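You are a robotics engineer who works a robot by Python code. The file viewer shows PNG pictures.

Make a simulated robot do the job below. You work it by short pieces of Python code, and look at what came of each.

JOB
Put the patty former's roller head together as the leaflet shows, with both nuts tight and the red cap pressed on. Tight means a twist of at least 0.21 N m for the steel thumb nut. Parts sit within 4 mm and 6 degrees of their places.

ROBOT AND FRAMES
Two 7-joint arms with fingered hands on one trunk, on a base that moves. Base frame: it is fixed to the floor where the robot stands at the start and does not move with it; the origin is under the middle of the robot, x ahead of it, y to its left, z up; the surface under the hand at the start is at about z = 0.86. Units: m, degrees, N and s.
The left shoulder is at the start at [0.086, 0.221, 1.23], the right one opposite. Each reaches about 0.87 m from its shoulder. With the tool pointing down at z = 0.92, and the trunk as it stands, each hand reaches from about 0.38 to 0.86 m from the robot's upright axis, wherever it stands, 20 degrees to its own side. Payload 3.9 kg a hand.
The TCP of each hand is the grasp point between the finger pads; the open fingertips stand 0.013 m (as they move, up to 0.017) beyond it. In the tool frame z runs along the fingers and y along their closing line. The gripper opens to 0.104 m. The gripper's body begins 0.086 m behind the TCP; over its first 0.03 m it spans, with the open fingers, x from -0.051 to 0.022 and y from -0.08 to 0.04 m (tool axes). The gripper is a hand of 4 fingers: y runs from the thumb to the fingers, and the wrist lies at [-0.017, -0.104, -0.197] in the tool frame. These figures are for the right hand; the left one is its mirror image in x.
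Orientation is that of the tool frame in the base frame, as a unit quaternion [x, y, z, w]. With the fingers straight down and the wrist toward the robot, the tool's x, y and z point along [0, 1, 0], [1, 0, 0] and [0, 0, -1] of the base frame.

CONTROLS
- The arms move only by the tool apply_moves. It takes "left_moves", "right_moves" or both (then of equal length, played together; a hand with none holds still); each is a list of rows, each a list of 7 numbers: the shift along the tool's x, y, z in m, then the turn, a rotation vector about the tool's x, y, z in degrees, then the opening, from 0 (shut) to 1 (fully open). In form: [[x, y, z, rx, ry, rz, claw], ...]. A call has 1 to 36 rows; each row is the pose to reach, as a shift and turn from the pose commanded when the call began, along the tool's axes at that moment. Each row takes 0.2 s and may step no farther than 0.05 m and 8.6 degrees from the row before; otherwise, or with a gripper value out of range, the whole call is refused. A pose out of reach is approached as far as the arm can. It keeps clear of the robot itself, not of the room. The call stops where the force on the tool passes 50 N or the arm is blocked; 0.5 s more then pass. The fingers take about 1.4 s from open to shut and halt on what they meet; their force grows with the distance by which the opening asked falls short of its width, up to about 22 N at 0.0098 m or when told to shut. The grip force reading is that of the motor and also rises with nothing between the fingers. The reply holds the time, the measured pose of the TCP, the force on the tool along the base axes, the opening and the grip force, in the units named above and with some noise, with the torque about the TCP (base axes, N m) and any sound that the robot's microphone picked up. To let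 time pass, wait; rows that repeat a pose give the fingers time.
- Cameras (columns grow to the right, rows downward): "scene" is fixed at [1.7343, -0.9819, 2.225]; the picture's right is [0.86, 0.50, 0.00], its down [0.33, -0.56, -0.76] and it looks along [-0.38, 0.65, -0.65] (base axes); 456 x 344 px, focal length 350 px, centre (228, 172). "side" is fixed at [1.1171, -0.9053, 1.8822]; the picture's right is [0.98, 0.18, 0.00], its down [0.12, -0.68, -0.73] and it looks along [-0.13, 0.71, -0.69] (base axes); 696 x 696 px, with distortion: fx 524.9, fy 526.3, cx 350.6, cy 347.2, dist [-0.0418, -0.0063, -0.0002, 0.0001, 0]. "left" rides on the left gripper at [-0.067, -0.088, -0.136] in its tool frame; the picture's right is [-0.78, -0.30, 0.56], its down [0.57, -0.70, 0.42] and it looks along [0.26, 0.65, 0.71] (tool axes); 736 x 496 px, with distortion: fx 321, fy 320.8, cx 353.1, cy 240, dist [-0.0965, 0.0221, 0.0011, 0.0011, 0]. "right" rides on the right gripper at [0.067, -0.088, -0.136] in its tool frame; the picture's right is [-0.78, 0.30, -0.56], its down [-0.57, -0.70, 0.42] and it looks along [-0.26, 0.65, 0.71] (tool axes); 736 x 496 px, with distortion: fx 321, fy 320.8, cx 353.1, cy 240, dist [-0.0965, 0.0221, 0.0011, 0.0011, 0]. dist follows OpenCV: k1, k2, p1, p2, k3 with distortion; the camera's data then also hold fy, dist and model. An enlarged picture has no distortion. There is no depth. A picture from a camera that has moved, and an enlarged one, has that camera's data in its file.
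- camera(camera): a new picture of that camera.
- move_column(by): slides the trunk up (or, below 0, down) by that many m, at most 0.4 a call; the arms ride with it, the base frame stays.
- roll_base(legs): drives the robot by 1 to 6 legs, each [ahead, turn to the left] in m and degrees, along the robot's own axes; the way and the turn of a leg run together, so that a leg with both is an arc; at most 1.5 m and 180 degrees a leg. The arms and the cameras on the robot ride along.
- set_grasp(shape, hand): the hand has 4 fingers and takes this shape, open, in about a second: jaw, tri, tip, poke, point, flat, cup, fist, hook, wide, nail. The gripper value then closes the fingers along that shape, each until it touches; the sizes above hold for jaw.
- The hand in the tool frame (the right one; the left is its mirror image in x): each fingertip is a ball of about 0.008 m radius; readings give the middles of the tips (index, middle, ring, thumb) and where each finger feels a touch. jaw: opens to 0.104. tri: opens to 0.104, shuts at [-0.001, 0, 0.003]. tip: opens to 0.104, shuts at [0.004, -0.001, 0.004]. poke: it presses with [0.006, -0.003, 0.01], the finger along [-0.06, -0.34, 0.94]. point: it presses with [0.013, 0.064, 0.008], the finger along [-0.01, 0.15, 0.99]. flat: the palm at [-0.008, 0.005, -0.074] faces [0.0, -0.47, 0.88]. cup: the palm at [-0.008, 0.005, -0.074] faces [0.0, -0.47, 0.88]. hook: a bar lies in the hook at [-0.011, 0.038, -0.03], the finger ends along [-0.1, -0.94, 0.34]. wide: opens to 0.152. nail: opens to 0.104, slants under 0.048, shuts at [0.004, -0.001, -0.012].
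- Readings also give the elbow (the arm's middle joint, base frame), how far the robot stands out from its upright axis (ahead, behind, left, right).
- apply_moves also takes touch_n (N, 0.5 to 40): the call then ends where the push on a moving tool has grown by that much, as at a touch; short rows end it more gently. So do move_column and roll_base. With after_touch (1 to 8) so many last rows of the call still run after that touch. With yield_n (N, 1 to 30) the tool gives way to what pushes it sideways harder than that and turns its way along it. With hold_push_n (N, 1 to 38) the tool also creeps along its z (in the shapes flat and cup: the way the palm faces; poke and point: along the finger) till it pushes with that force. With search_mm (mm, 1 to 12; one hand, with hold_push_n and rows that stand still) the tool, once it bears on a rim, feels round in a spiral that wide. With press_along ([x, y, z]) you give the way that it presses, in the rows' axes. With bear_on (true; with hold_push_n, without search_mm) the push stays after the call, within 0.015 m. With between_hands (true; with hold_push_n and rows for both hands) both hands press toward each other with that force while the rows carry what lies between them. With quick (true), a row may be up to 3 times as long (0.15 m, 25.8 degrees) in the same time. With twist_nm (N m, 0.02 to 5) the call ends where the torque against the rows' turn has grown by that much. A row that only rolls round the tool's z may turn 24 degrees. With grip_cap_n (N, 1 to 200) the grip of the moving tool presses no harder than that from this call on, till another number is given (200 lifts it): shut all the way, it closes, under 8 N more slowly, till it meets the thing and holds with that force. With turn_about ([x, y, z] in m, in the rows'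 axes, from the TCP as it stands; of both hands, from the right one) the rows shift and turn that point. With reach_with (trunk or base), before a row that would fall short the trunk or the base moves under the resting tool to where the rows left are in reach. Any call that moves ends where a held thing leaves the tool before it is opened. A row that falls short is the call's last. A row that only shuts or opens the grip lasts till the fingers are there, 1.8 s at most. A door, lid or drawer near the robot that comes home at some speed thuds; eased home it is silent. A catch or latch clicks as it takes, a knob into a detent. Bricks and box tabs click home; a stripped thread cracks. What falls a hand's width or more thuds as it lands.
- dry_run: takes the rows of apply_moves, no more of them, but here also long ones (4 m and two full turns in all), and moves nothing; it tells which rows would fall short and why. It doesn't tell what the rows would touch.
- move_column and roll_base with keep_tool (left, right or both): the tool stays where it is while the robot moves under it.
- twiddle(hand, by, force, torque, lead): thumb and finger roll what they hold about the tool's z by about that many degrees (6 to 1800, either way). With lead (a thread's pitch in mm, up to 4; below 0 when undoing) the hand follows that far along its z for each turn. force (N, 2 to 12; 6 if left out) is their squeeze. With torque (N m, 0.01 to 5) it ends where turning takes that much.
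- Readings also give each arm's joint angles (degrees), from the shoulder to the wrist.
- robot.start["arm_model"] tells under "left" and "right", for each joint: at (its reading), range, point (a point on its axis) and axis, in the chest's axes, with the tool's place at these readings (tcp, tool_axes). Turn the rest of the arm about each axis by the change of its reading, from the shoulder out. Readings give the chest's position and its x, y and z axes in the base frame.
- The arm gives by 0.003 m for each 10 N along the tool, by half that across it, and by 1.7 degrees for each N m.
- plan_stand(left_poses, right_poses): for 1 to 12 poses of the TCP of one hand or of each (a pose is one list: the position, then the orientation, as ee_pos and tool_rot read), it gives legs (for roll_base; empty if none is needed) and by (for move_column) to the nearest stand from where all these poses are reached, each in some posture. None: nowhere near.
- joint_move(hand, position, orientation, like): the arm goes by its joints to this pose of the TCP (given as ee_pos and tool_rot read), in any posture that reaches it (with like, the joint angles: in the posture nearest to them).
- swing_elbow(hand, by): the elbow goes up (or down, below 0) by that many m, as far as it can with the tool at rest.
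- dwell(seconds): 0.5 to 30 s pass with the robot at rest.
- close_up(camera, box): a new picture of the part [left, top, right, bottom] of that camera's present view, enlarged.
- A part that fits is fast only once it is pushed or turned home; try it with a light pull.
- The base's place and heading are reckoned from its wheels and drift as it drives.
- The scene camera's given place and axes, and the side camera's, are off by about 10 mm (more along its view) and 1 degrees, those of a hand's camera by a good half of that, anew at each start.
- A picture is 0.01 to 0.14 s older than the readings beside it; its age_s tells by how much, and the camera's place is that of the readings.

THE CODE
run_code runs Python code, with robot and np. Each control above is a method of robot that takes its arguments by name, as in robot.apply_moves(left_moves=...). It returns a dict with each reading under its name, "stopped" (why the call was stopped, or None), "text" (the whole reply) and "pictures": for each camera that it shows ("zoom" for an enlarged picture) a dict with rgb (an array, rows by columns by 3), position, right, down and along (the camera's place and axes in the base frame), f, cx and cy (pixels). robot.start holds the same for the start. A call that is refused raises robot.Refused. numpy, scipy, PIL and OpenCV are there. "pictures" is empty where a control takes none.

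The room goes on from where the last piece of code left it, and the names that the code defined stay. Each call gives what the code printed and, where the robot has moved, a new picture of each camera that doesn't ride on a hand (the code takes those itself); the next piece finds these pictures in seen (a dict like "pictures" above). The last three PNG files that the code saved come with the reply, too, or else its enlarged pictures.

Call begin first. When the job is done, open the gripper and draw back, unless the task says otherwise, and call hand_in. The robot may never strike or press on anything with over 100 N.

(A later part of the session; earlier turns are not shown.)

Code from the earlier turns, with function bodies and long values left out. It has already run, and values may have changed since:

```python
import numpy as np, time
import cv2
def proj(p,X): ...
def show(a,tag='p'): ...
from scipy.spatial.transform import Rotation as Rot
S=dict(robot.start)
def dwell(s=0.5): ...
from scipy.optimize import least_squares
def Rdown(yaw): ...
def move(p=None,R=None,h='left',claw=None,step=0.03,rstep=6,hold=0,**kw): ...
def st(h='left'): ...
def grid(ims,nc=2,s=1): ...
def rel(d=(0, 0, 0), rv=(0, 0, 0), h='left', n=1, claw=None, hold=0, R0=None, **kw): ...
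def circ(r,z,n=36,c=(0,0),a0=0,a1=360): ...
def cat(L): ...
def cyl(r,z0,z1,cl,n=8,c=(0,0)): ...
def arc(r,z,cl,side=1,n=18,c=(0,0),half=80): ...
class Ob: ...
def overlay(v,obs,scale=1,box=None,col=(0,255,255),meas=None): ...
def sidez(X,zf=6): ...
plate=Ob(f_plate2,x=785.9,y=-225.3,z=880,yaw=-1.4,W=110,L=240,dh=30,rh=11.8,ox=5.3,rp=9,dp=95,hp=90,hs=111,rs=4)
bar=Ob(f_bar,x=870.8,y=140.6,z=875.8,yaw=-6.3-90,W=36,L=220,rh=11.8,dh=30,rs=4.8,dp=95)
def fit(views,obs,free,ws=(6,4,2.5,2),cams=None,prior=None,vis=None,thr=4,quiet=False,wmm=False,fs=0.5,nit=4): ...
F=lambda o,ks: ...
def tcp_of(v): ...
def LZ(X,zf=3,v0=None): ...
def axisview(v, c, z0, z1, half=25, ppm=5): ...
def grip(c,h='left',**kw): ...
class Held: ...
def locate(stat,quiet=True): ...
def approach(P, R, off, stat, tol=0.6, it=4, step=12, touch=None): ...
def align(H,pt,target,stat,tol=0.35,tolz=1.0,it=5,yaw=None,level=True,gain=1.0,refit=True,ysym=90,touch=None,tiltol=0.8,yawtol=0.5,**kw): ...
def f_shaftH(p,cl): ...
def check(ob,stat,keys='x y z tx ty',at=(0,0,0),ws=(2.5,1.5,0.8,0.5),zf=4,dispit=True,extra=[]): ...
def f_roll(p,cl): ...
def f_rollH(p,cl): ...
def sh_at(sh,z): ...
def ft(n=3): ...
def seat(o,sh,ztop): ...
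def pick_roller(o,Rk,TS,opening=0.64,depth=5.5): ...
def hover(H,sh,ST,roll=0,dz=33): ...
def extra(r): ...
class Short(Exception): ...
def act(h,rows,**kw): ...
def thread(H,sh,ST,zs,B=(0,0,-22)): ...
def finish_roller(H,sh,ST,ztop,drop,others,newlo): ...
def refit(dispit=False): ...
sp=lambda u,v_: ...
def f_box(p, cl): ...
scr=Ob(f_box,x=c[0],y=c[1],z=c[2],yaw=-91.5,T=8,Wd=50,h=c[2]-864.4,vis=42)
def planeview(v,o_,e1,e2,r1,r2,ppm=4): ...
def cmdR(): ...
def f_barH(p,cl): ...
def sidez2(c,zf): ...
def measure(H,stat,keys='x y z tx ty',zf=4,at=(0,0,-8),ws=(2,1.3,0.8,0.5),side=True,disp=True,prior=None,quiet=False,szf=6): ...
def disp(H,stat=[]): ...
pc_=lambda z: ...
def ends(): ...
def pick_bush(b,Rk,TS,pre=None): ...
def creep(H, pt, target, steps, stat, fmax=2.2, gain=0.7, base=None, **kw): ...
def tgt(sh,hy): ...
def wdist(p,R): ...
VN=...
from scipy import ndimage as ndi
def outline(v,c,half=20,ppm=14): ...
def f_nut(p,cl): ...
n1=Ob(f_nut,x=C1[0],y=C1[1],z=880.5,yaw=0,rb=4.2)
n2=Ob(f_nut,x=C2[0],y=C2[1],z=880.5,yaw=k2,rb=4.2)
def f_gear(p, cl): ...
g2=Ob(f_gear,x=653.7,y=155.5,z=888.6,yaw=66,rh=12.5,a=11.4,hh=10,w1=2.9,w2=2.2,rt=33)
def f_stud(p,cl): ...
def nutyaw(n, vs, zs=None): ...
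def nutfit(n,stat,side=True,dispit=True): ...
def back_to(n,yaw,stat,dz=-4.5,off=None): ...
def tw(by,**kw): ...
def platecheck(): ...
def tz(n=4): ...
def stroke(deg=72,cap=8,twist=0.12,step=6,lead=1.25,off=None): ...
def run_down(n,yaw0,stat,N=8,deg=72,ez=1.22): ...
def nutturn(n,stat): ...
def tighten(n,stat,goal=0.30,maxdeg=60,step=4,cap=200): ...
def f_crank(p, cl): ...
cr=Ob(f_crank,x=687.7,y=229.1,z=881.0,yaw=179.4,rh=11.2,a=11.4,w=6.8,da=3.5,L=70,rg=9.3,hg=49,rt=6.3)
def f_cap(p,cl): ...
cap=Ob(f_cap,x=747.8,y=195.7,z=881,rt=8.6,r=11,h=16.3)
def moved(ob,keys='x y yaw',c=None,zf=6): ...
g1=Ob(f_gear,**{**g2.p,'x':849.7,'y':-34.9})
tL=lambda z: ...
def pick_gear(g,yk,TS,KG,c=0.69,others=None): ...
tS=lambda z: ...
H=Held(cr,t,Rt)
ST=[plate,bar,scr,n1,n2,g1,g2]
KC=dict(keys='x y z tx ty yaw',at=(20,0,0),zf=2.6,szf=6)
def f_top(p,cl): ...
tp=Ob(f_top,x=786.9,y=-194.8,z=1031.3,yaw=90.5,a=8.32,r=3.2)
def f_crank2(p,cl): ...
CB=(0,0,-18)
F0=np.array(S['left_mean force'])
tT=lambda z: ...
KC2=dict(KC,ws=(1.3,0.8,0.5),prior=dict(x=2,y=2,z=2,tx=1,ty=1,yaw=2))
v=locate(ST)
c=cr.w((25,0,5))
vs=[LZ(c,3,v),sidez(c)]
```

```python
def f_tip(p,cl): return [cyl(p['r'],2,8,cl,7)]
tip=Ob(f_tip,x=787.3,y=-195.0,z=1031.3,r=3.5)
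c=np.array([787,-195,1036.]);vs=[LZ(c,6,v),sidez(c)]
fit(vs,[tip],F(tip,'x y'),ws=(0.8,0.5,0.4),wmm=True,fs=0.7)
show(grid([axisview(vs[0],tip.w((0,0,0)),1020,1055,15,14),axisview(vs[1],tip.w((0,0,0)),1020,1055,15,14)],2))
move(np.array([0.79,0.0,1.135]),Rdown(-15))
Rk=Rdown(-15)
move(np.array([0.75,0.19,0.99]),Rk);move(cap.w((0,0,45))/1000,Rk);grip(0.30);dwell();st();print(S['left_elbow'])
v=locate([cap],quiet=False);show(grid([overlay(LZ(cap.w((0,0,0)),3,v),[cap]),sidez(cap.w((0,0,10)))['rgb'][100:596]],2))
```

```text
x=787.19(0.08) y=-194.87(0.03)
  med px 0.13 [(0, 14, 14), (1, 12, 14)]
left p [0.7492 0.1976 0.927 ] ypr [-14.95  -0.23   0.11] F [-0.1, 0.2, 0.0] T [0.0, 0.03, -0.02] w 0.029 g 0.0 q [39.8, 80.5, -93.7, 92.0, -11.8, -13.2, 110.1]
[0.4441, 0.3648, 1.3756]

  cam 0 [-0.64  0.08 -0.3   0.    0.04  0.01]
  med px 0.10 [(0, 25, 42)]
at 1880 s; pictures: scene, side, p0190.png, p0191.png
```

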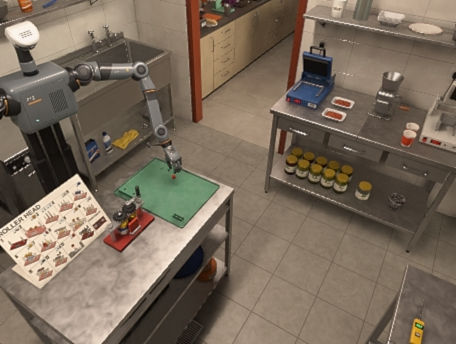

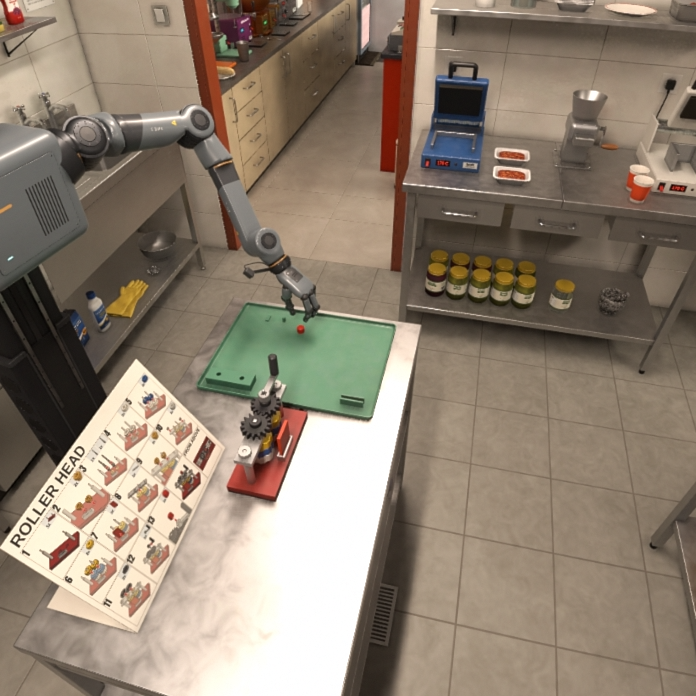

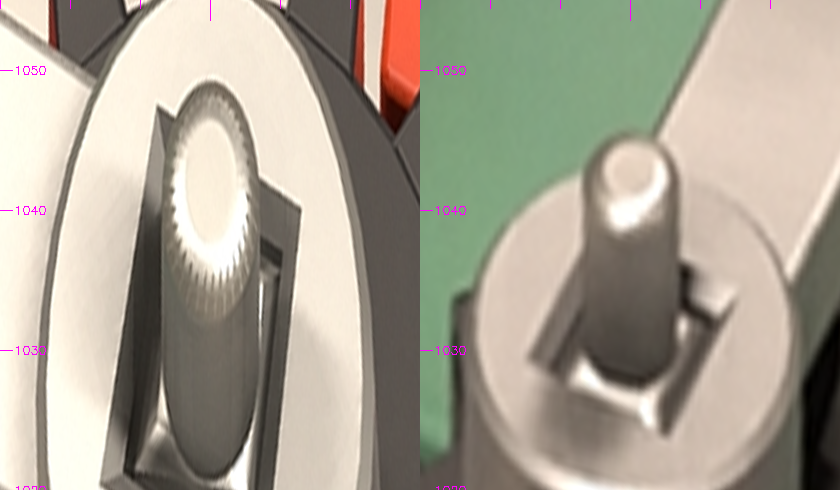

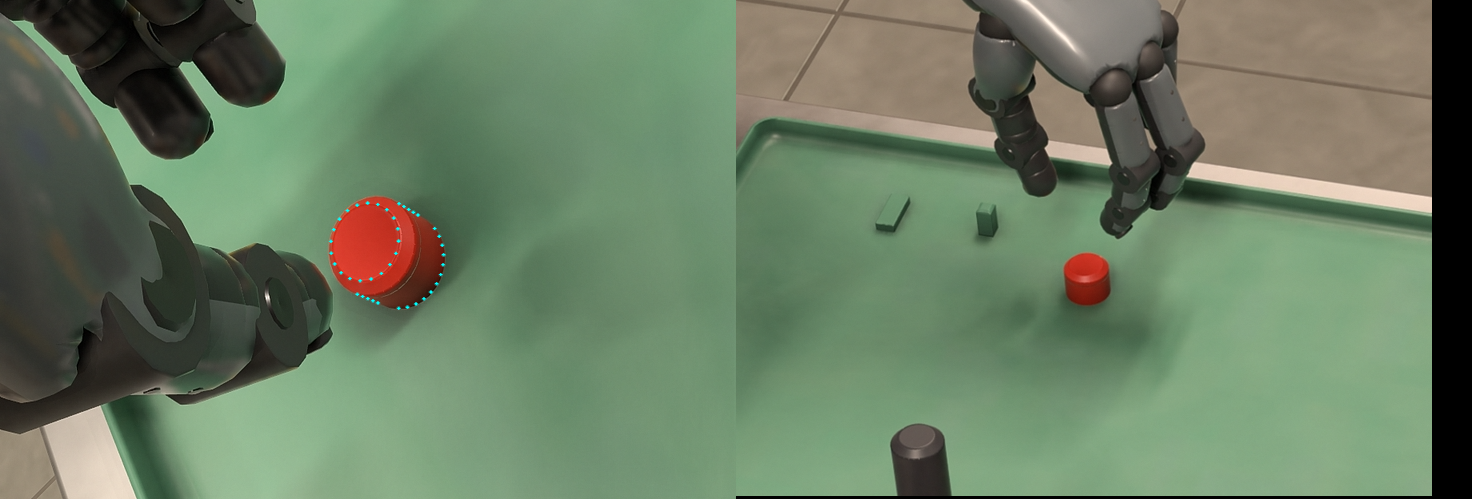

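```python
def f_cap2(p,cl):
    return [circ(p['rt'],0,24),circ(p['r'],-p['ch'],28),cyl(p['r'],-4,-p['h']+2,cl,6),arc(p['r'],-p['h'],cl,1,14,half=70)]
cap.fn=f_cap2;cap.p['ch']=2.4
vs=[LZ(cap.w((0,0,-5)),6,v),sidez(cap.w((0,0,0))),VN['cap']]
fit(vs,[cap],F(cap,'x y z rt r h ch'),ws=(0.8,0.5,0.3),wmm=True,fs=0.7)
show(grid([overlay(vs[0],[cap]),overlay(vs[1],[cap],4,(256,290,440,415))],2))
offP=(0.8,0.3,3.6)
approach(cap.w((0,0,10)),Rk,offP,[cap],tol=1.0,it=2)
t,Rt=approach(cap.w((0,0,-6.6)),Rk,offP,[cap],tol=0.7,touch=3.5,step=6)
H=Held(cap,t,Rt);print(H.d)
KP=dict(keys='x y z tx ty',at=(0,0,-8),zf=5,ws=(1.5,1,0.6,0.4))
if abs(H.d[2]+3)<1.5 and np.linalg.norm(H.d[:2])<3:
    grip(0.0,grip_cap_n=10);dwell();print(S['left_gripper_width'],S['left_grasp_force'],S.get('left_touch'))
    rel((0,0,0.02),n=3);dwell();st()
    measure(H,[plate,n1,g2,cr],**KP);print(H.d,cap.p)
```

```text
x=748.05(0.03) y=195.84(0.02) z=881.84(0.06) rt=8.48(0.03) r=10.92(0.01) h=17.13(0.08) ch=2.56(0.07)
  med px 0.34 [(0, 34, 78), (1, 72, 78), (2, 54, 78)]
approach err [-0.99  0.19 -0.95] [-14.9  -0.2   0.1] F [-0.07, -0.03, 0.14] n 2
approach err [ 0.27  0.43 -0.56] [-15.   -0.2   0.1] F [0.18, 0.36, 0.07] n 4
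[ 1.2878  0.4569 -2.4389]
0.0125 7.5 [[-0.0049, 0.0107, 0.0025], [0.0081, 0.0099, 0.0032], None, [0.0007, -0.0089, 0.0019]]
left p [0.7476 0.1937 0.8992] ypr [-14.95  -0.23   0.11] F [0.7, 0.2, -0.1] T [-0.02, 0.05, -0.01] w 0.0122 g 10.5 q [34.0, 75.8, -88.4, 86.8, -14.4, -12.7, 109.9]
x=748.55(0.08) y=195.40(0.05) z=903.10(0.09) tx=1.26(0.29) ty=-3.22(0.32)
  med px 0.83 [(0, 26, 78), (1, 31, 78)]
    (moved in hand: mm [-0.1  0.7 -1.1] deg [-2.7  2.  -0. ] )
[ 1.1663  1.1946 -3.519 ] {'yaw': np.float64(-0.0020850655262790417), 'tx': 1.260787257200982, 'ty': -3.2167995938263045, 'x': 748.5545186952832, 'y': 195.39642721694628, 'z': 903.0985957163706, 'rt': 8.47742909257066, 'r': 10.916859987795563, 'h': 17.13350421425113, 'ch': 2.5564121146902634}
at 1890 s; pictures: scene, side, p0192.png, p0193.png
```

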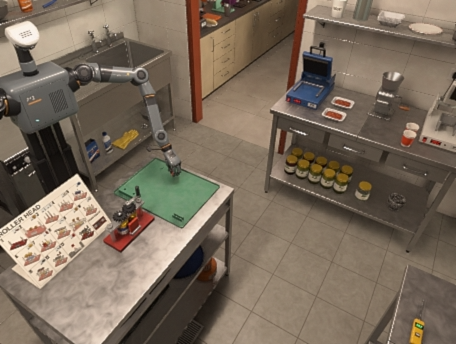

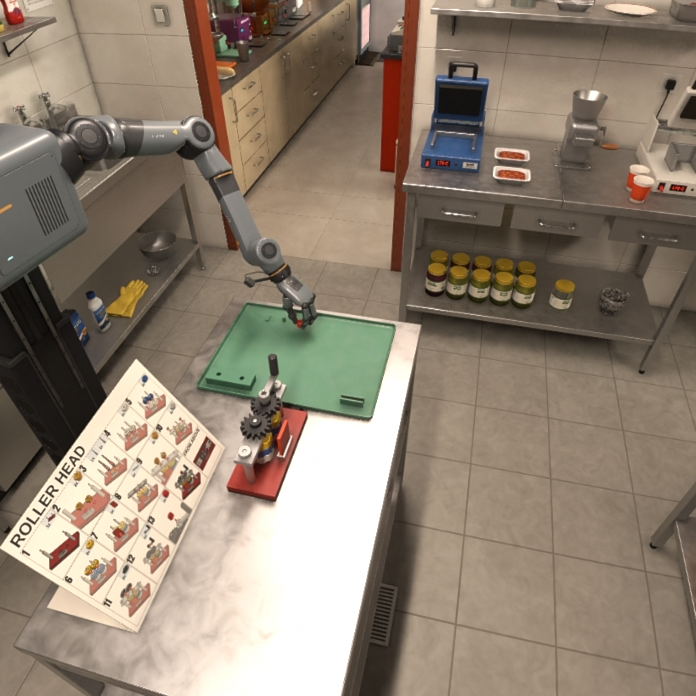

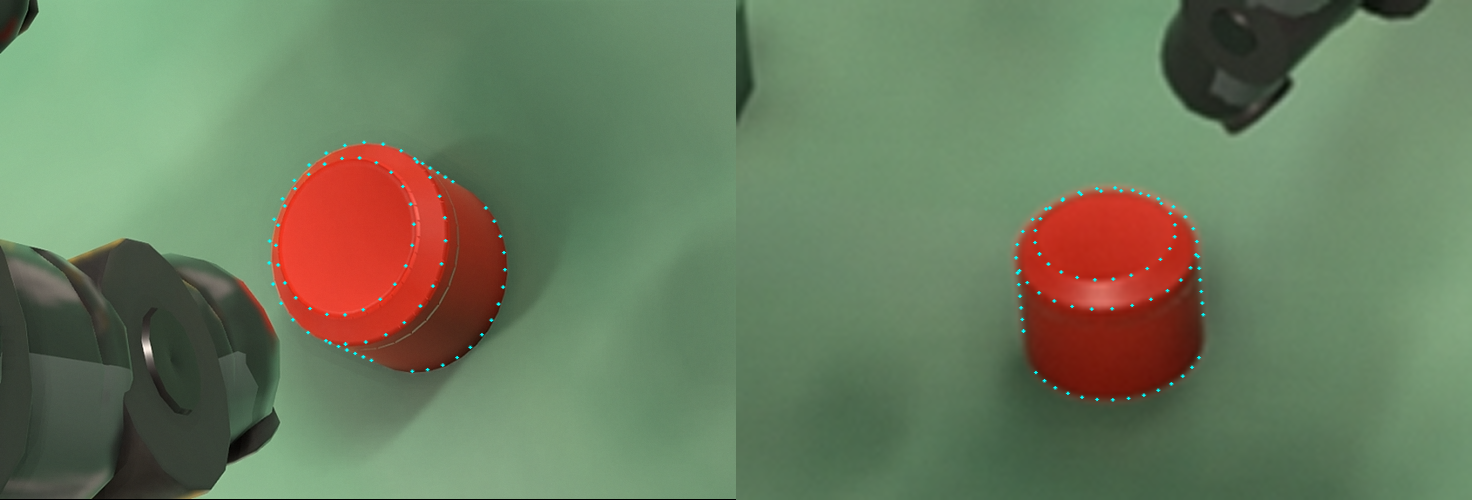

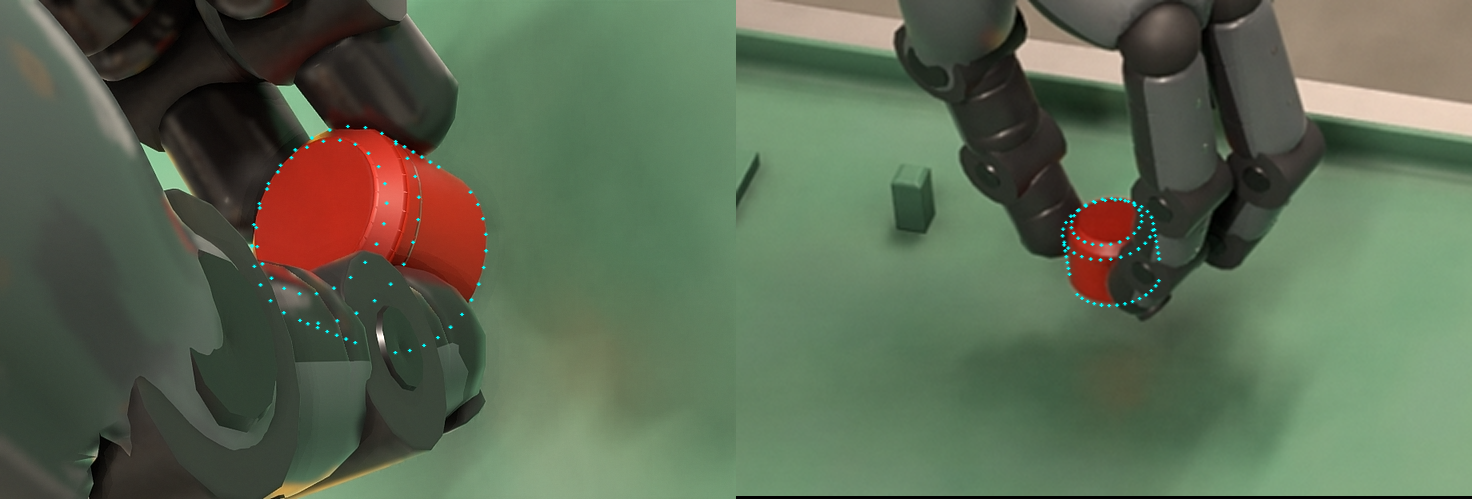

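```python
def cap_search(H,stat,vs=None,rng=14,dispit=True):
    ob=H.ob
    if vs is None:
        v=locate(stat);t,Rt=tcp_of(v);H.put(t,Rt);H.t,H.Rt,H.v=t,Rt,v;c=ob.w((0,0,-8));vs=[LZ(c,6,v),sidez(c)]
    for v in vs:
        if 'gx' not in v:
            g=cv2.GaussianBlur(v['rgb'].astype(np.float32),(0,0),1.2);v['gx']=cv2.Sobel(g,-1,1,0)/8;v['gy']=cv2.Sobel(g,-1,0,1)/8
            r_=g[...,0];v['red']=cv2.dilate(((r_>1.9*g[...,1])&(r_>70)).astype(np.uint8),np.ones((5,5),np.uint8))
    p0=dict(ob.p);c0=ob.w((0,0,-7))
    def setp(x):
        ob.p.update(tx=x[3],ty=x[4]);ob.p.update(x=0,y=0,z=0);o=ob.w((0,0,-7));ob.p.update(x=c0[0]+x[0]-o[0],y=c0[1]+x[1]-o[1],z=c0[2]+x[2]-o[2])
    def score(x,sg):
        setp(x);R=np.array([ob.w(e)-ob.w((0,0,0)) for e in np.eye(3)]).T;o=ob.w((0,0,0));sc=0
        for v in vs:
            cl=R.T@(v['position']*1000-o);p=ob.p
            P,T=cat([circ(p['rt'],0,60),circ(p['r'],-p['ch'],60),cyl(p['r'],-3,-p['h']+1,cl,14),arc(p['r'],-p['h'],cl,1,30,half=85)])
            q=proj(v,(P@R.T+o)/1000);q2=proj(v,((P+0.1*T)@R.T+o)/1000);d=q2-q;d/=np.linalg.norm(d,axis=1)[:,None]+1e-9
            key='s%g'%sg
            if key not in v:
                m=np.sqrt((v['gx']**2+v['gy']**2).sum(-1));v[key]=cv2.GaussianBlur(np.minimum(m,5)*v['red'],(0,0),sg*np.linalg.norm(q2-q,axis=1).max()*10+0.01)
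            sc+=ndi.map_coordinates(v[key],[q[:,1],q[:,0]],order=1).mean()
        return -sc
    from scipy.optimize import minimize
    res=[]
    for tx in (-8,0,8):
        for ty in (-8,0,8):
            x=np.array([0,0,0,tx,ty],float)
            for sg in (0.35,0.12): r=minimize(score,x,args=(sg,),method='Nelder-Mead',options=dict(initial_simplex=x+np.vstack([np.zeros(5),np.diag([0.6,0.6,0.6,3,3])*(1 if sg>0.2 else 0.4)]),xatol=0.02,fatol=1e-3,maxfev=400));x=r.x
            res.append((r.fun,x))
    res.sort(key=lambda a:a[0])
    for f,x in res[:3]: print('  %.2f'%f,x.round(2))
    setp(res[0][1]);H.set(H.t,H.Rt);H.vs=vs
    if dispit: show(grid([overlay(vs[0],[ob]),overlay(vs[1],[ob],4,(256,286,440,411))],2))
    return vs
vs=cap_search(H,[plate,n1,g2,cr]);print(cap.p,H.d)
show(grid([vs[0]['rgb'],cv2.resize(vs[1]['rgb'][286:411,256:440],None,fx=4,fy=4,interpolation=cv2.INTER_CUBIC)],2))
```

```text
-5.99 [ 0.44  0.14 -0.09  0.54  3.01]
  -5.99 [ 0.44  0.13 -0.09  0.58  3.04]
  -5.99 [ 0.44  0.12 -0.08  0.58  3.05]
{'yaw': np.float64(-0.0020850655262689755), 'tx': np.float64(0.5401158308562114), 'ty': np.float64(3.0126864655175547), 'x': np.float64(749.7521684464708), 'y': np.float64(195.62111680965918), 'z': np.float64(903.0077211403112), 'rt': 8.47742909257066, 'r': 10.916859987795563, 'h': 17.13350421425113, 'ch': 2.5564121146902634} [ 1.6926  2.2931 -3.4217]
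at 1890 s; pictures: p0194.png, p0195.png
```

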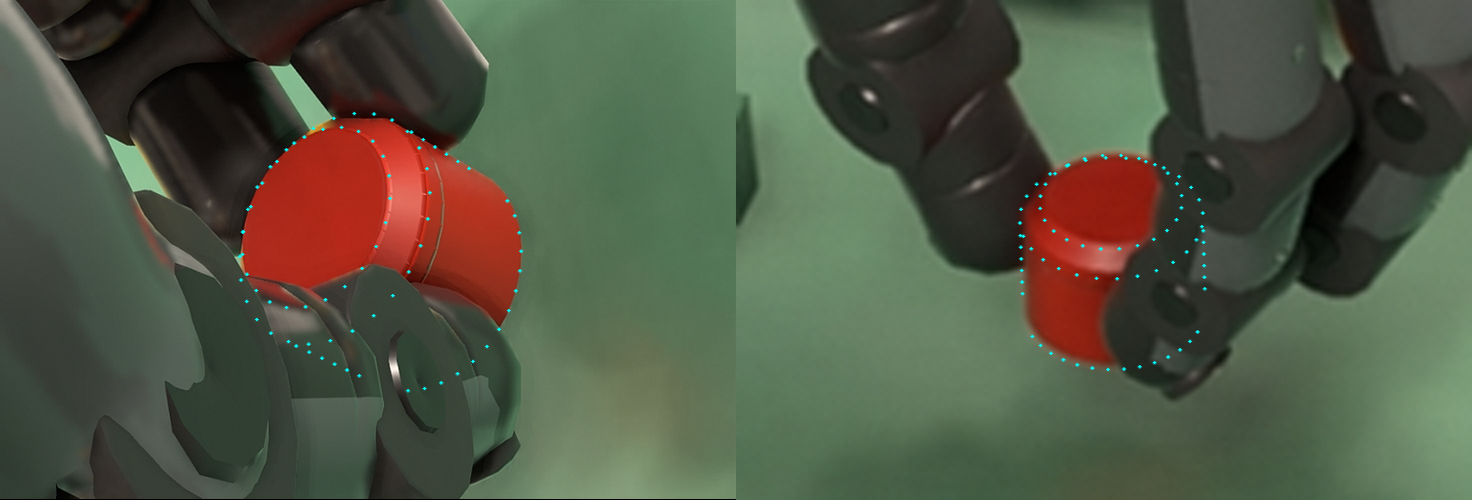

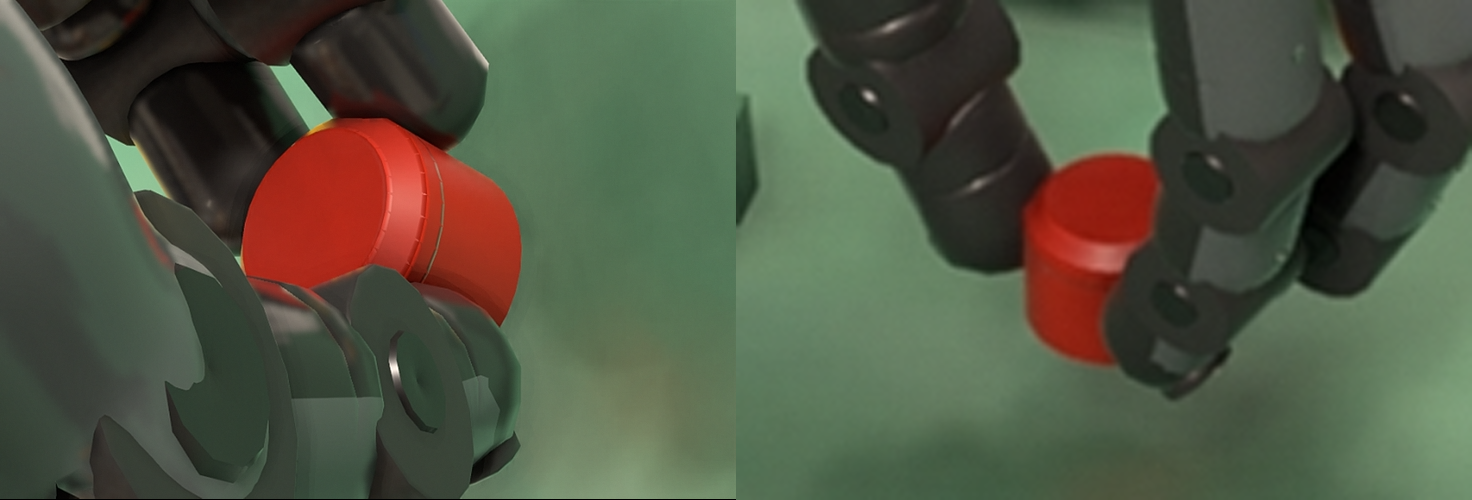

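```python
move(np.array([0.76,0.15,1.0]),Rdown(-15))
move(np.array([0.78,0.02,1.135]),Rdown(-12))
move(np.array([0.786,-0.197,1.135]),Rdown(0));st()
move(np.array([0.786,-0.197,1.09]),Rdown(0));dwell();st();print(S['left_elbow'])
ST=[plate,bar,scr,n1,n2,g1,g2,cr]
vs=cap_search(H,ST);print(cap.p,H.d)
show(grid([overlay(H.v,ST),sidez((787,-170,1070))['rgb'][100:596]],2))
```

```text
left p [ 0.79   -0.1972  1.1357] ypr [ 0.   -0.08 -0.41] F [-0.1, 0.1, -1.1] T [0.01, 0.02, 0.02] w 0.0123 g 10.0 q [92.5, 39.5, -103.6, 99.5, 52.9, -64.6, 106.7]
left p [ 0.7844 -0.1958  1.0911] ypr [0.08 0.08 0.08] F [-0.6, 0.4, 0.3] T [-0.01, 0.0, -0.03] w 0.0123 g 9.8 q [88.0, 36.7, -105.2, 96.7, 48.2, -63.3, 109.1]
[0.5916, 0.1306, 1.4337]
  -6.82 [-0.5   0.07  0.56 -3.4   0.4 ]
  -6.82 [-0.5   0.06  0.56 -3.39  0.4 ]
  -6.82 [-0.5   0.06  0.56 -3.4   0.39]
{'yaw': np.float64(15.098072689442207), 'tx': np.float64(-3.3967932081193535), 'ty': np.float64(0.40035461602364847), 'x': np.float64(785.3527785014969), 'y': np.float64(-193.18403099828296), 'z': np.float64(1094.1444791263991), 'rt': 8.47742909257066, 'r': 10.916859987795563, 'h': 17.13350421425113, 'ch': 2.5564121146902634} [ 2.114   1.4335 -3.981 ]
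at 1899 s; pictures: scene, side, p0196.png, p0197.png
```

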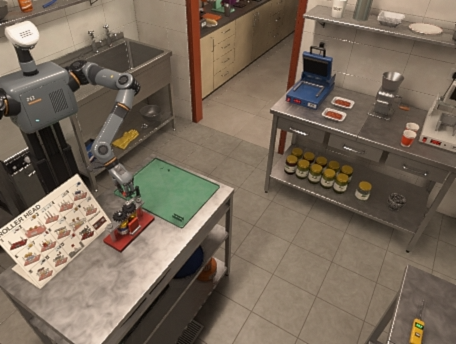

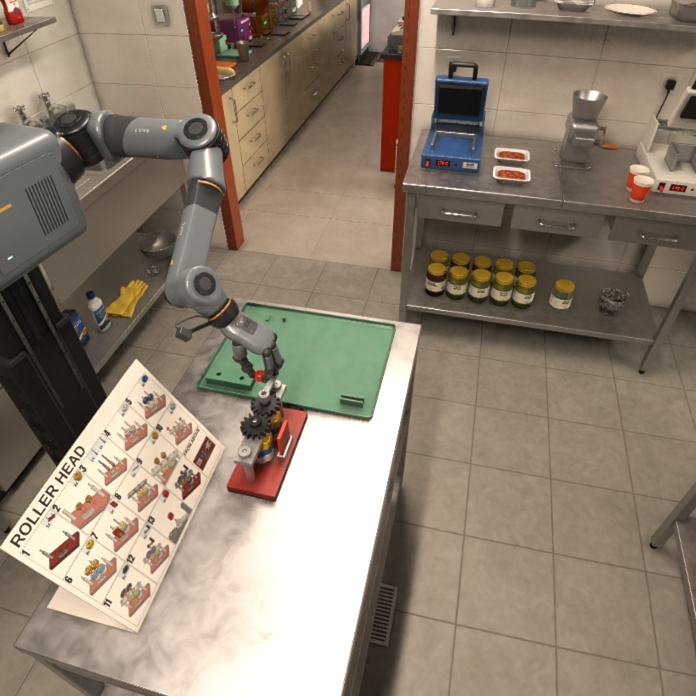

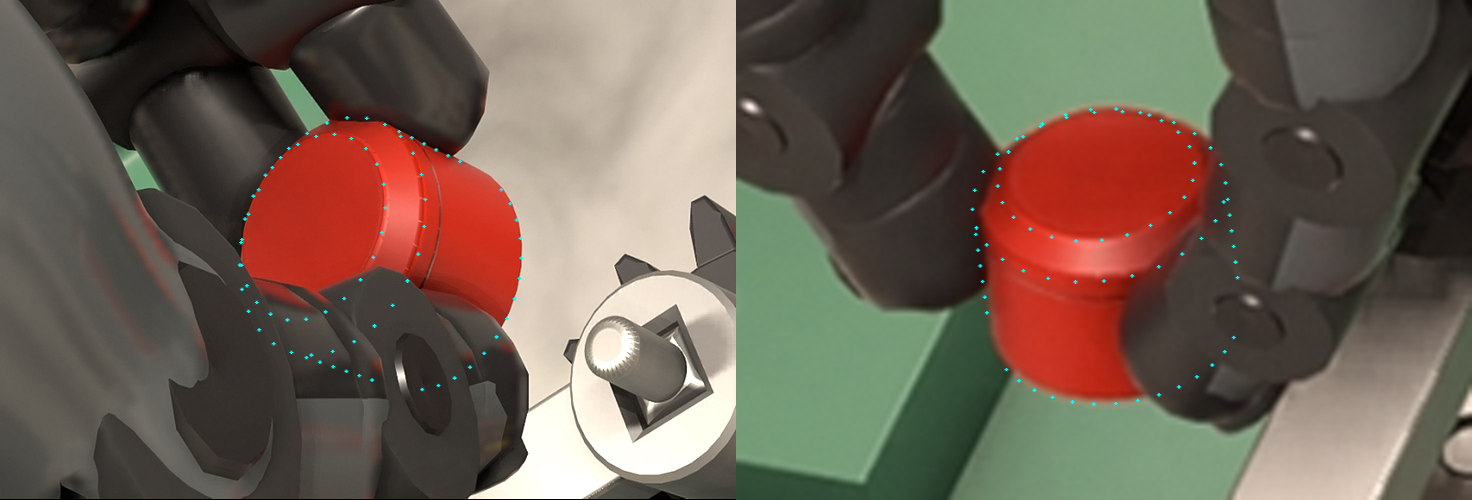

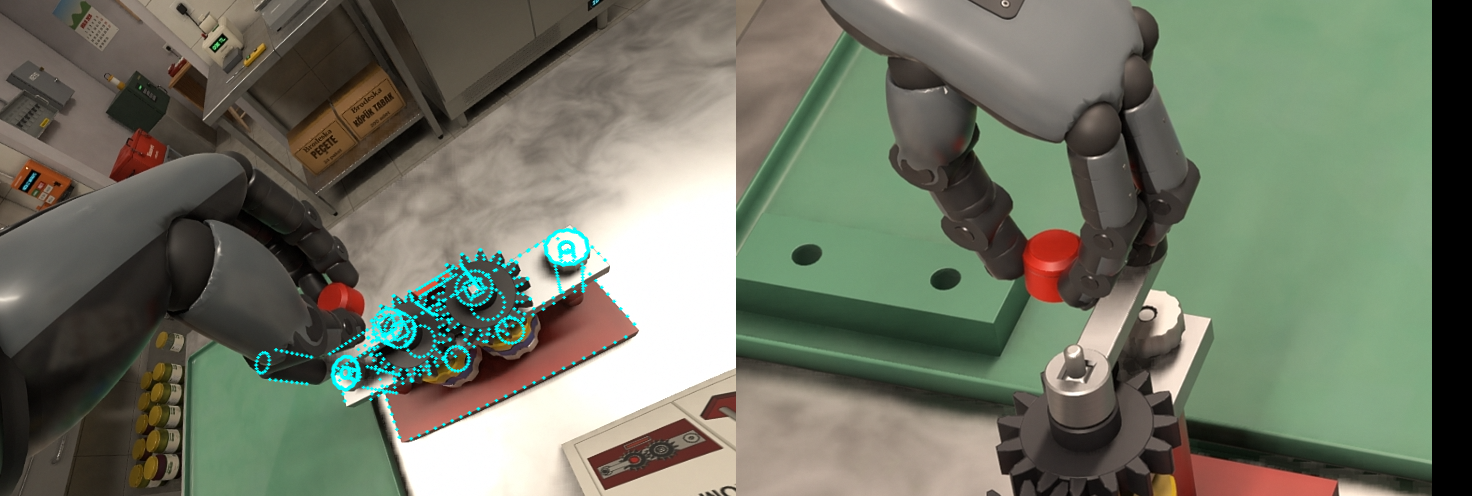

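```python
def enh(im):
    r=im[...,0].astype(np.float32);g=im[...,1].astype(np.float32)
    a=np.clip((r-120)*2.2,0,255);b=np.clip((g-10)*4,0,255)
    return np.dstack([a,b,b]).astype(np.uint8)
v0=vs[0];im=cv2.resize(enh(v0['rgb'])[90:350,220:550],None,fx=3,fy=3,interpolation=cv2.INTER_CUBIC);show(im)
im=cv2.resize(enh(VN['cap']['rgb'])[160:340,280:490],None,fx=4,fy=4,interpolation=cv2.INTER_CUBIC);show(im)
```

```text
at 1899 s; pictures: p0198.png, p0199.png
```

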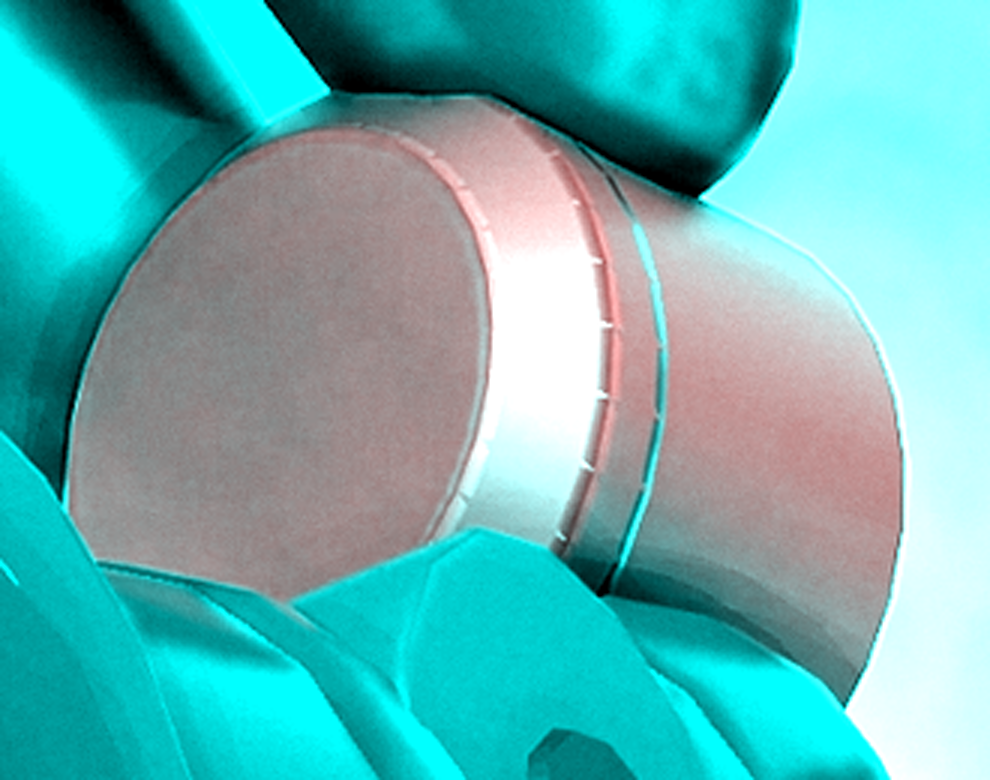

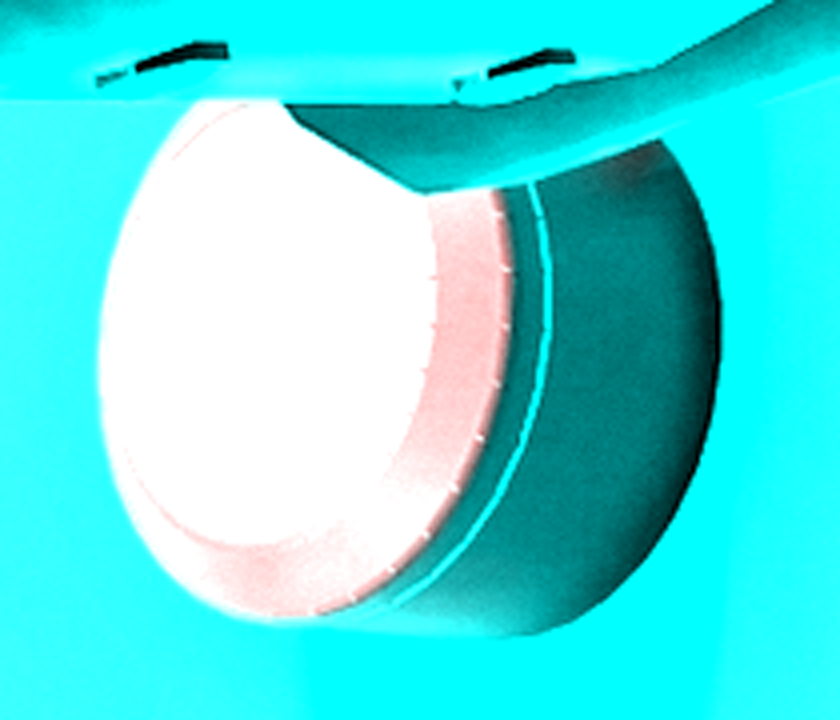

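```python
A1=dict(top=[(330,133),(380,141),(420,160),(455,190),(478,232),(487,280),(488,330),(485,385),(477,440),(458,495),(437,535),(280,145)],
 ch=[(553,155),(578,203),(600,260),(612,326),(609,395),(591,466),(565,538),(290,113),(335,95),(400,95),(470,96),(235,152)],
 seam=[(600,165),(632,215),(653,280),(663,345),(659,415),(645,485),(620,565)],
 bot=[(815,258),(850,295),(878,345),(897,405),(904,470),(901,540),(888,610),(868,668)],
 sil=[(70,500),(74,440),(88,365),(110,305),(140,250),(185,197),(705,200),(760,228)])
A2=dict(top=[(433,215),(437,278),(432,327),(424,372),(410,415),(340,517),(290,540),(240,545),(190,530),(150,495),(180,152),(215,118)],
 ch=[(498,215),(506,268),(506,326),(497,383),(481,438),(456,488),(427,535),(392,570),(354,598),(314,614)],
 seam=[(533,190),(546,260),(548,330),(536,400),(512,465),(478,525),(435,575),(400,603)],
 bot=[(665,145),(695,205),(715,270),(721,330),(715,400),(693,470),(655,540),(600,600),(550,628)],
 sil=[(99,380),(104,300),(125,225),(160,150),(108,450),(135,520),(180,580),(240,615),(400,628),(480,634)])
U1={k:(np.array(a,float)+0.5)/3-0.5+[220,90] for k,a in A1.items()};U2={k:(np.array(a,float)+0.5)/4-0.5+[280,160] for k,a in A2.items()}
th=np.linspace(0,2*np.pi,181)
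def pdist(U,Q):
    a=Q[:-1][None];b=Q[1:][None];u=U[:,None];d=b-a;t=np.clip(((u-a)*d).sum(-1)/((d*d).sum(-1)+1e-12),0,1);e=u-a-t[...,None]*d;D=np.linalg.norm(e,axis=-1);k=D.argmin(1);i=np.arange(len(U))
    return D[i,k]*np.sign(d[0,k,0]*e[i,k,1]-d[0,k,1]*e[i,k,0])
from scipy.spatial import ConvexHull
def cres(v,U,pose,dm):
    R=Rot.from_rotvec(np.radians([pose[3],pose[4],0])).as_matrix();r,rt,ch,zs,h=dm
    C=lambda rr,z: proj(v,(np.c_[rr*np.cos(th),rr*np.sin(th),z+0*th]@R.T+pose[:3])/1000)
    Q=dict(top=C(rt,0),ch=C(r,-ch),seam=C(r,-zs),bot=C(r,-h));al=np.vstack([Q['top'],Q['ch'],Q['bot']]);hv=al[ConvexHull(al).vertices];Q['sil']=np.vstack([hv,hv[:1]])
    return np.concatenate([pdist(U[k],Q[k]) for k in U])
def f_(x): return np.r_[cres(vs[0],U1,x[:5],x[7:]),cres(VN['cap'],U2,np.array([x[5],x[6],881.75,0,0]),x[7:]),(x[11]-17.1)*5]
x0=np.array([785.4,-193.2,1094.1,-1,2,748.2,195.9,10.92,8.5,2.5,5,17.1]);s=least_squares(f_,x0,loss='soft_l1',f_scale=0.7)
print(s.x.round(2),np.std(s.fun),np.sqrt(np.diag(np.linalg.inv(s.jac.T@s.jac))).round(2)*0.6)
o=cap.copy();o.p.update(x=s.x[0],y=s.x[1],z=s.x[2],tx=s.x[3],ty=s.x[4],r=s.x[7],rt=s.x[8],ch=s.x[9],h=s.x[11])
show(grid([overlay(vs[0],[o]),overlay(vs[1],[o],4,(256,286,440,411))],2))
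```

```text
[ 785.33 -193.27 1094.16   -4.95    1.31  747.98  195.86   10.84    8.47    2.33    4.93   16.81] 0.9967483564948205 [0.318 0.216 0.42  0.18  0.258 0.054 0.036 0.03  0.03  0.054 0.072 0.114]
at 1899 s; pictures: p0200.png
```

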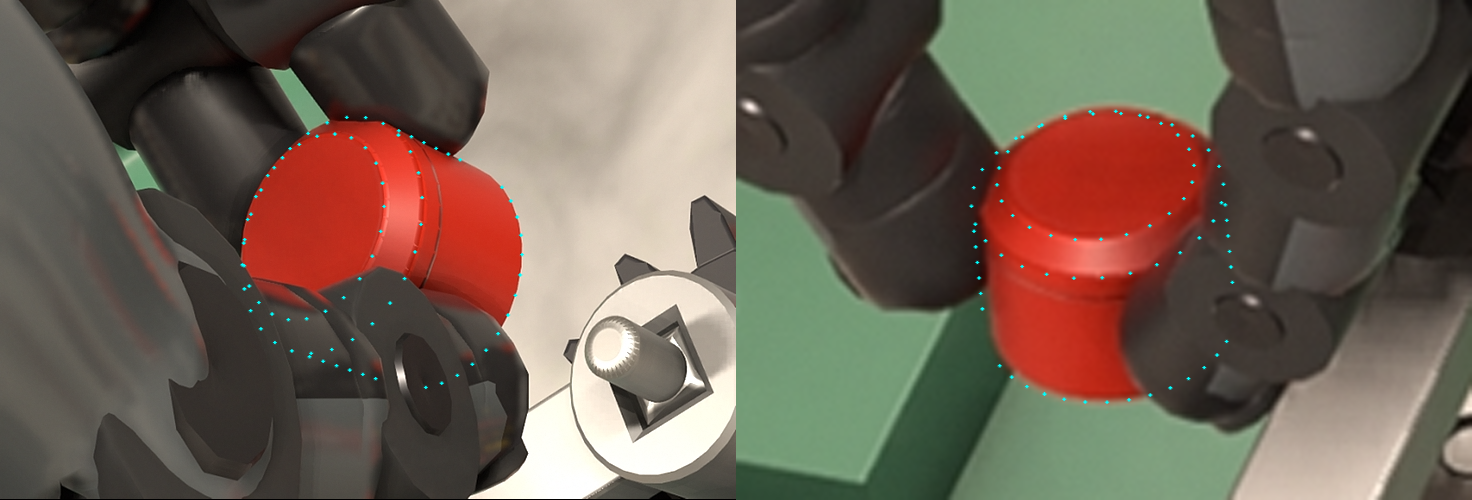

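```python
A3=dict(top=[(1009,185),(1030,221),(1085,239),(1140,229),(1180,202),(1196,168)],seam=[(1040,289),(1090,297),(1120,295)],bot=[(1005,362),(1040,389),(1090,400),(1130,398)],sil=[(989,270),(992,320),(1020,132),(1060,113),(1120,106),(1170,118),(1205,145)])
U3={k:(np.array(a,float)-[736,0]+0.5)/4-0.5+[256,286] for k,a in A3.items()}
U1b=dict(U1);U1b['ch']=U1['ch'][:8]
def f_(x): return np.r_[cres(vs[0],U1b,x[:5],x[7:]),cres(VN['cap'],U2,np.array([x[5],x[6],881.75,0,0]),x[7:]),2*cres(vs[1],U3,x[:5],x[7:]),(x[11]-17.0)*5]
s=least_squares(f_,s.x,loss='soft_l1',f_scale=0.7);print(s.x.round(2),np.std(s.fun))
cap.p.update(yaw=0,x=s.x[0],y=s.x[1],z=s.x[2],tx=s.x[3],ty=s.x[4],r=s.x[7],rt=s.x[8],ch=s.x[9],h=s.x[11],zs=s.x[10]);H.set(H.t,H.Rt);print(H.d)
show(grid([overlay(vs[0],[cap]),overlay(vs[1],[cap],4,(256,286,440,411))],2))
PB=(0,0,-16.9);Hd0=H.d.copy();HQ0=H.Q.copy()
e=align(H,PB,tip.w((0,0,22)),ST,tol=1.0,tolz=1.5,it=3,gain=1.0,tiltol=0.6,refit=False)
v=locate(ST);t,Rt=tcp_of(v);H.put(t,Rt);H.t,H.Rt,H.v=t,Rt,v;c=cap.w((0,0,-8));vs=[LZ(c,6,v),sidez(c)]
show(grid([overlay(vs[0],[cap,tip]),overlay(vs[1],[cap,tip],4,(256,296,440,421))],2));st();print(cap.p)
```

```text
[ 785.34 -193.28 1094.19   -4.78    1.13  747.96  195.85   10.86    8.46    2.3     4.88   16.8 ] 1.3169699718737193
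[ 2.021   1.422  -4.0297]
  0 err [  2.14  -0.18 -24.02] rot [ 4.79 -1.14  0.  ] F [0.14, -0.06, -0.04]
  1 err [ 0.52 -0.18  0.59] rot [-0.03  0.05  0.  ] F [0.09, -0.13, 0.09]
left p [ 0.7855 -0.1975  1.0672] ypr [ 0.04 -0.97  4.86] F [-0.1, -0.4, -0.6] T [-0.01, -0.03, 0.01] w 0.0123 g 10.1 q [88.1, 31.4, -108.3, 92.1, 48.6, -65.3, 108.8]
{'yaw': np.float64(-0.041012270696643406), 'tx': np.float64(0.03463766028909552), 'ty': np.float64(-0.046183945656916935), 'x': np.float64(786.667516117067), 'y': np.float64(-194.70841988761194), 'z': np.float64(1069.5883032181564), 'rt': np.float64(8.459968832708466), 'r': np.float64(10.863850026592978), 'h': np.float64(16.803228460062268), 'ch': np.float64(2.303545633303976), 'zs': np.float64(4.879273933040405)}
at 1900 s; pictures: scene, side, p0201.png, p0202.png
```

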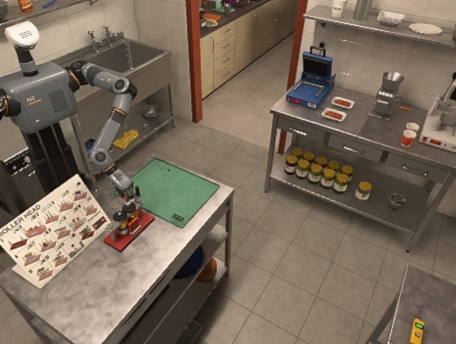

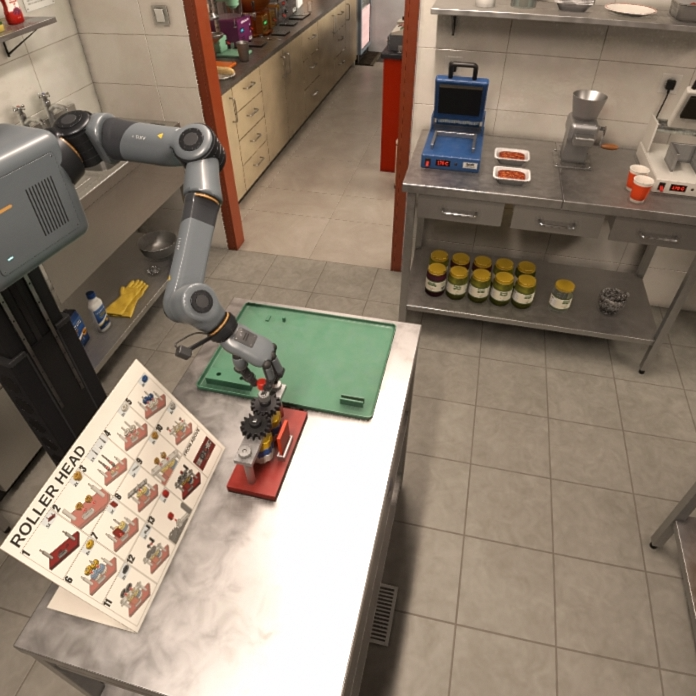

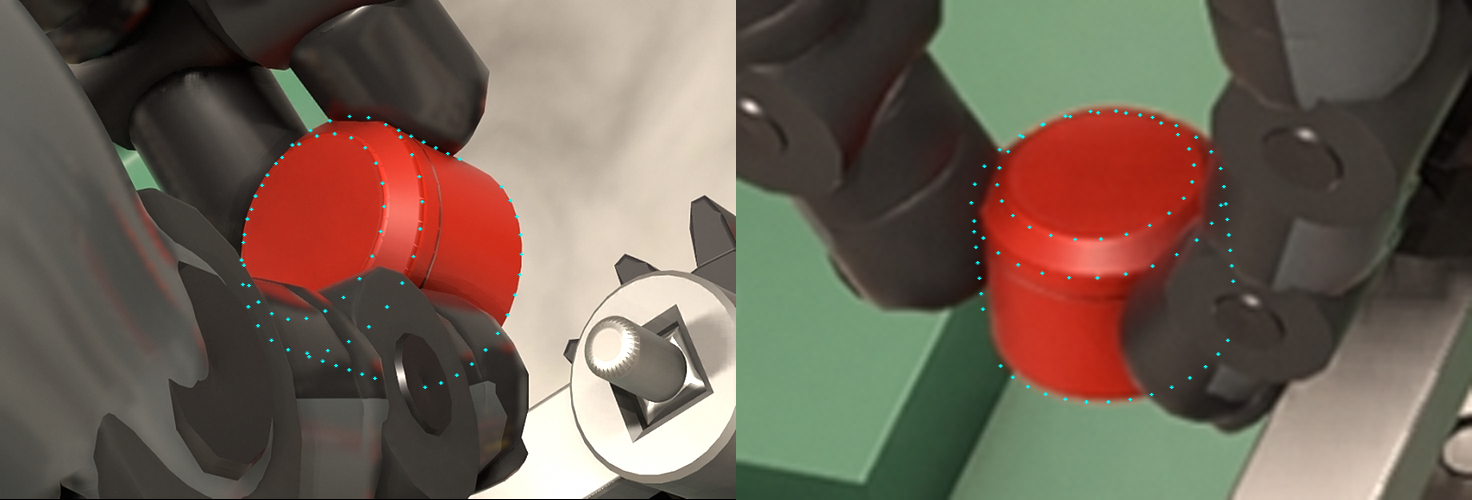

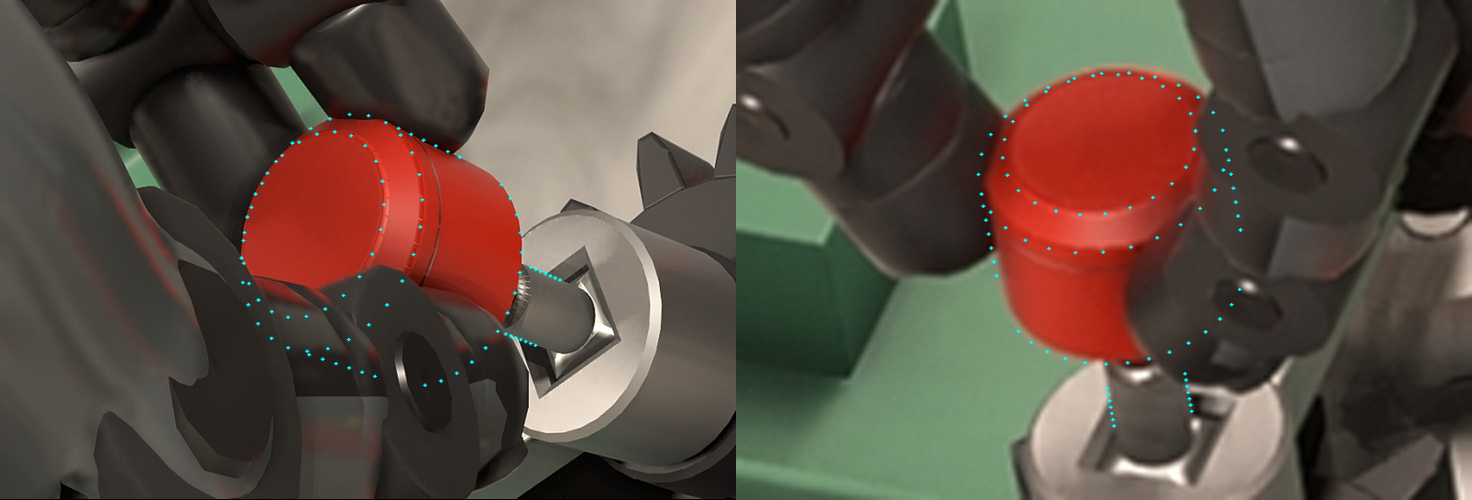

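```python
H.d[1]+=0.4
e=align(H,PB,tip.w((0,0,14)),ST,tol=0.4,tolz=0.8,it=5,gain=0.85,tiltol=1.0,refit=False)
dwell(1.0);F0=np.array(S['left_mean force'])
def capstep(dz,gain=0.6,F0=F0):
    q=cap.w(PB);e=tip.w((0,0,0))[:2]-q[:2]
    rel(np.r_[gain*e,-dz]/1000,n=1);dwell();v=locate(ST);t,Rt=tcp_of(v);H.put(t,Rt);H.t,H.Rt,H.v=t,Rt,v
    q=cap.w(PB);dF=np.array(S['left_mean force'])-F0;print('  z %.1f'%q[2],'off',(q[:2]-tip.w((0,0,0))[:2]).round(2),'dF',dF.round(1),extra(S) if 'text' in S else '');return dF
for dz in (1.5,1.2,1.2,1.2,1.2,1.2,1.2,1.2):
    dF=capstep(dz)
    if dF[2]>1.8 or np.linalg.norm(dF[:2])>3: break
c=cap.w((0,0,-8));vs=[LZ(c,6,H.v),sidez(c)]
show(grid([overlay(vs[0],[cap]),overlay(vs[1],[cap],4,(256,296,440,421))],2));st()
```

```text
0 err [ 0.12 -0.18 -7.43] rot [-0.03  0.04  0.  ] F [0.09, -0.13, 0.09]
  1 err [ 0.34  0.58 -1.25] rot [-0.05  0.05  0.  ] F [-0.29, -0.34, -0.36]
  2 err [-0.62  0.38  0.06] rot [-0.09  0.06  0.  ] F [0.29, 0.0, -0.13]
  3 err [-0.27 -0.42  0.27] rot [-0.05  0.08  0.  ] F [0.04, -0.17, -0.27]
  4 err [0.5  0.28 0.47] rot [-0.02  0.07  0.  ] F [-0.65, -0.1, -0.12]
  5 err [0.46 0.29 0.43] rot [-0.02  0.07  0.  ] F [0.07, -0.09, -0.05]
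  z 1044.9 off [-0.43 -0.26] dF [-0.   0.1 -0. ] []
  z 1043.3 off [ 0.02 -0.1 ] dF [ 0.1 -0.2 -0.3] []
  z 1042.2 off [0.82 0.16] dF [0.2 0.2 0. ] []
  z 1041.1 off [-1.22 -0.3 ] dF [ 0.  -0.2  0.3] []
  z 1039.8 off [-0.1  -0.07] dF [-0.2 -0.1  0. ] []
  z 1038.7 off [ 0.21 -0.67] dF [0.1 0.2 0.1] []
  z 1037.4 off [ 0.34 -0.12] dF [-0.6 -0.   0.1] []
  z 1035.7 off [0.81 0.7 ] dF [-2.  -0.6  0.8] []
left p [ 0.7858 -0.197   1.0481] ypr [-0.12 -0.97  4.86] F [-2.4, -0.2, 0.9] T [-0.03, 0.0, -0.03] w 0.0114 g 9.9 q [86.1, 30.1, -108.7, 89.9, 47.0, -64.3, 109.1]
at 1915 s; pictures: scene, side, p0203.png
```

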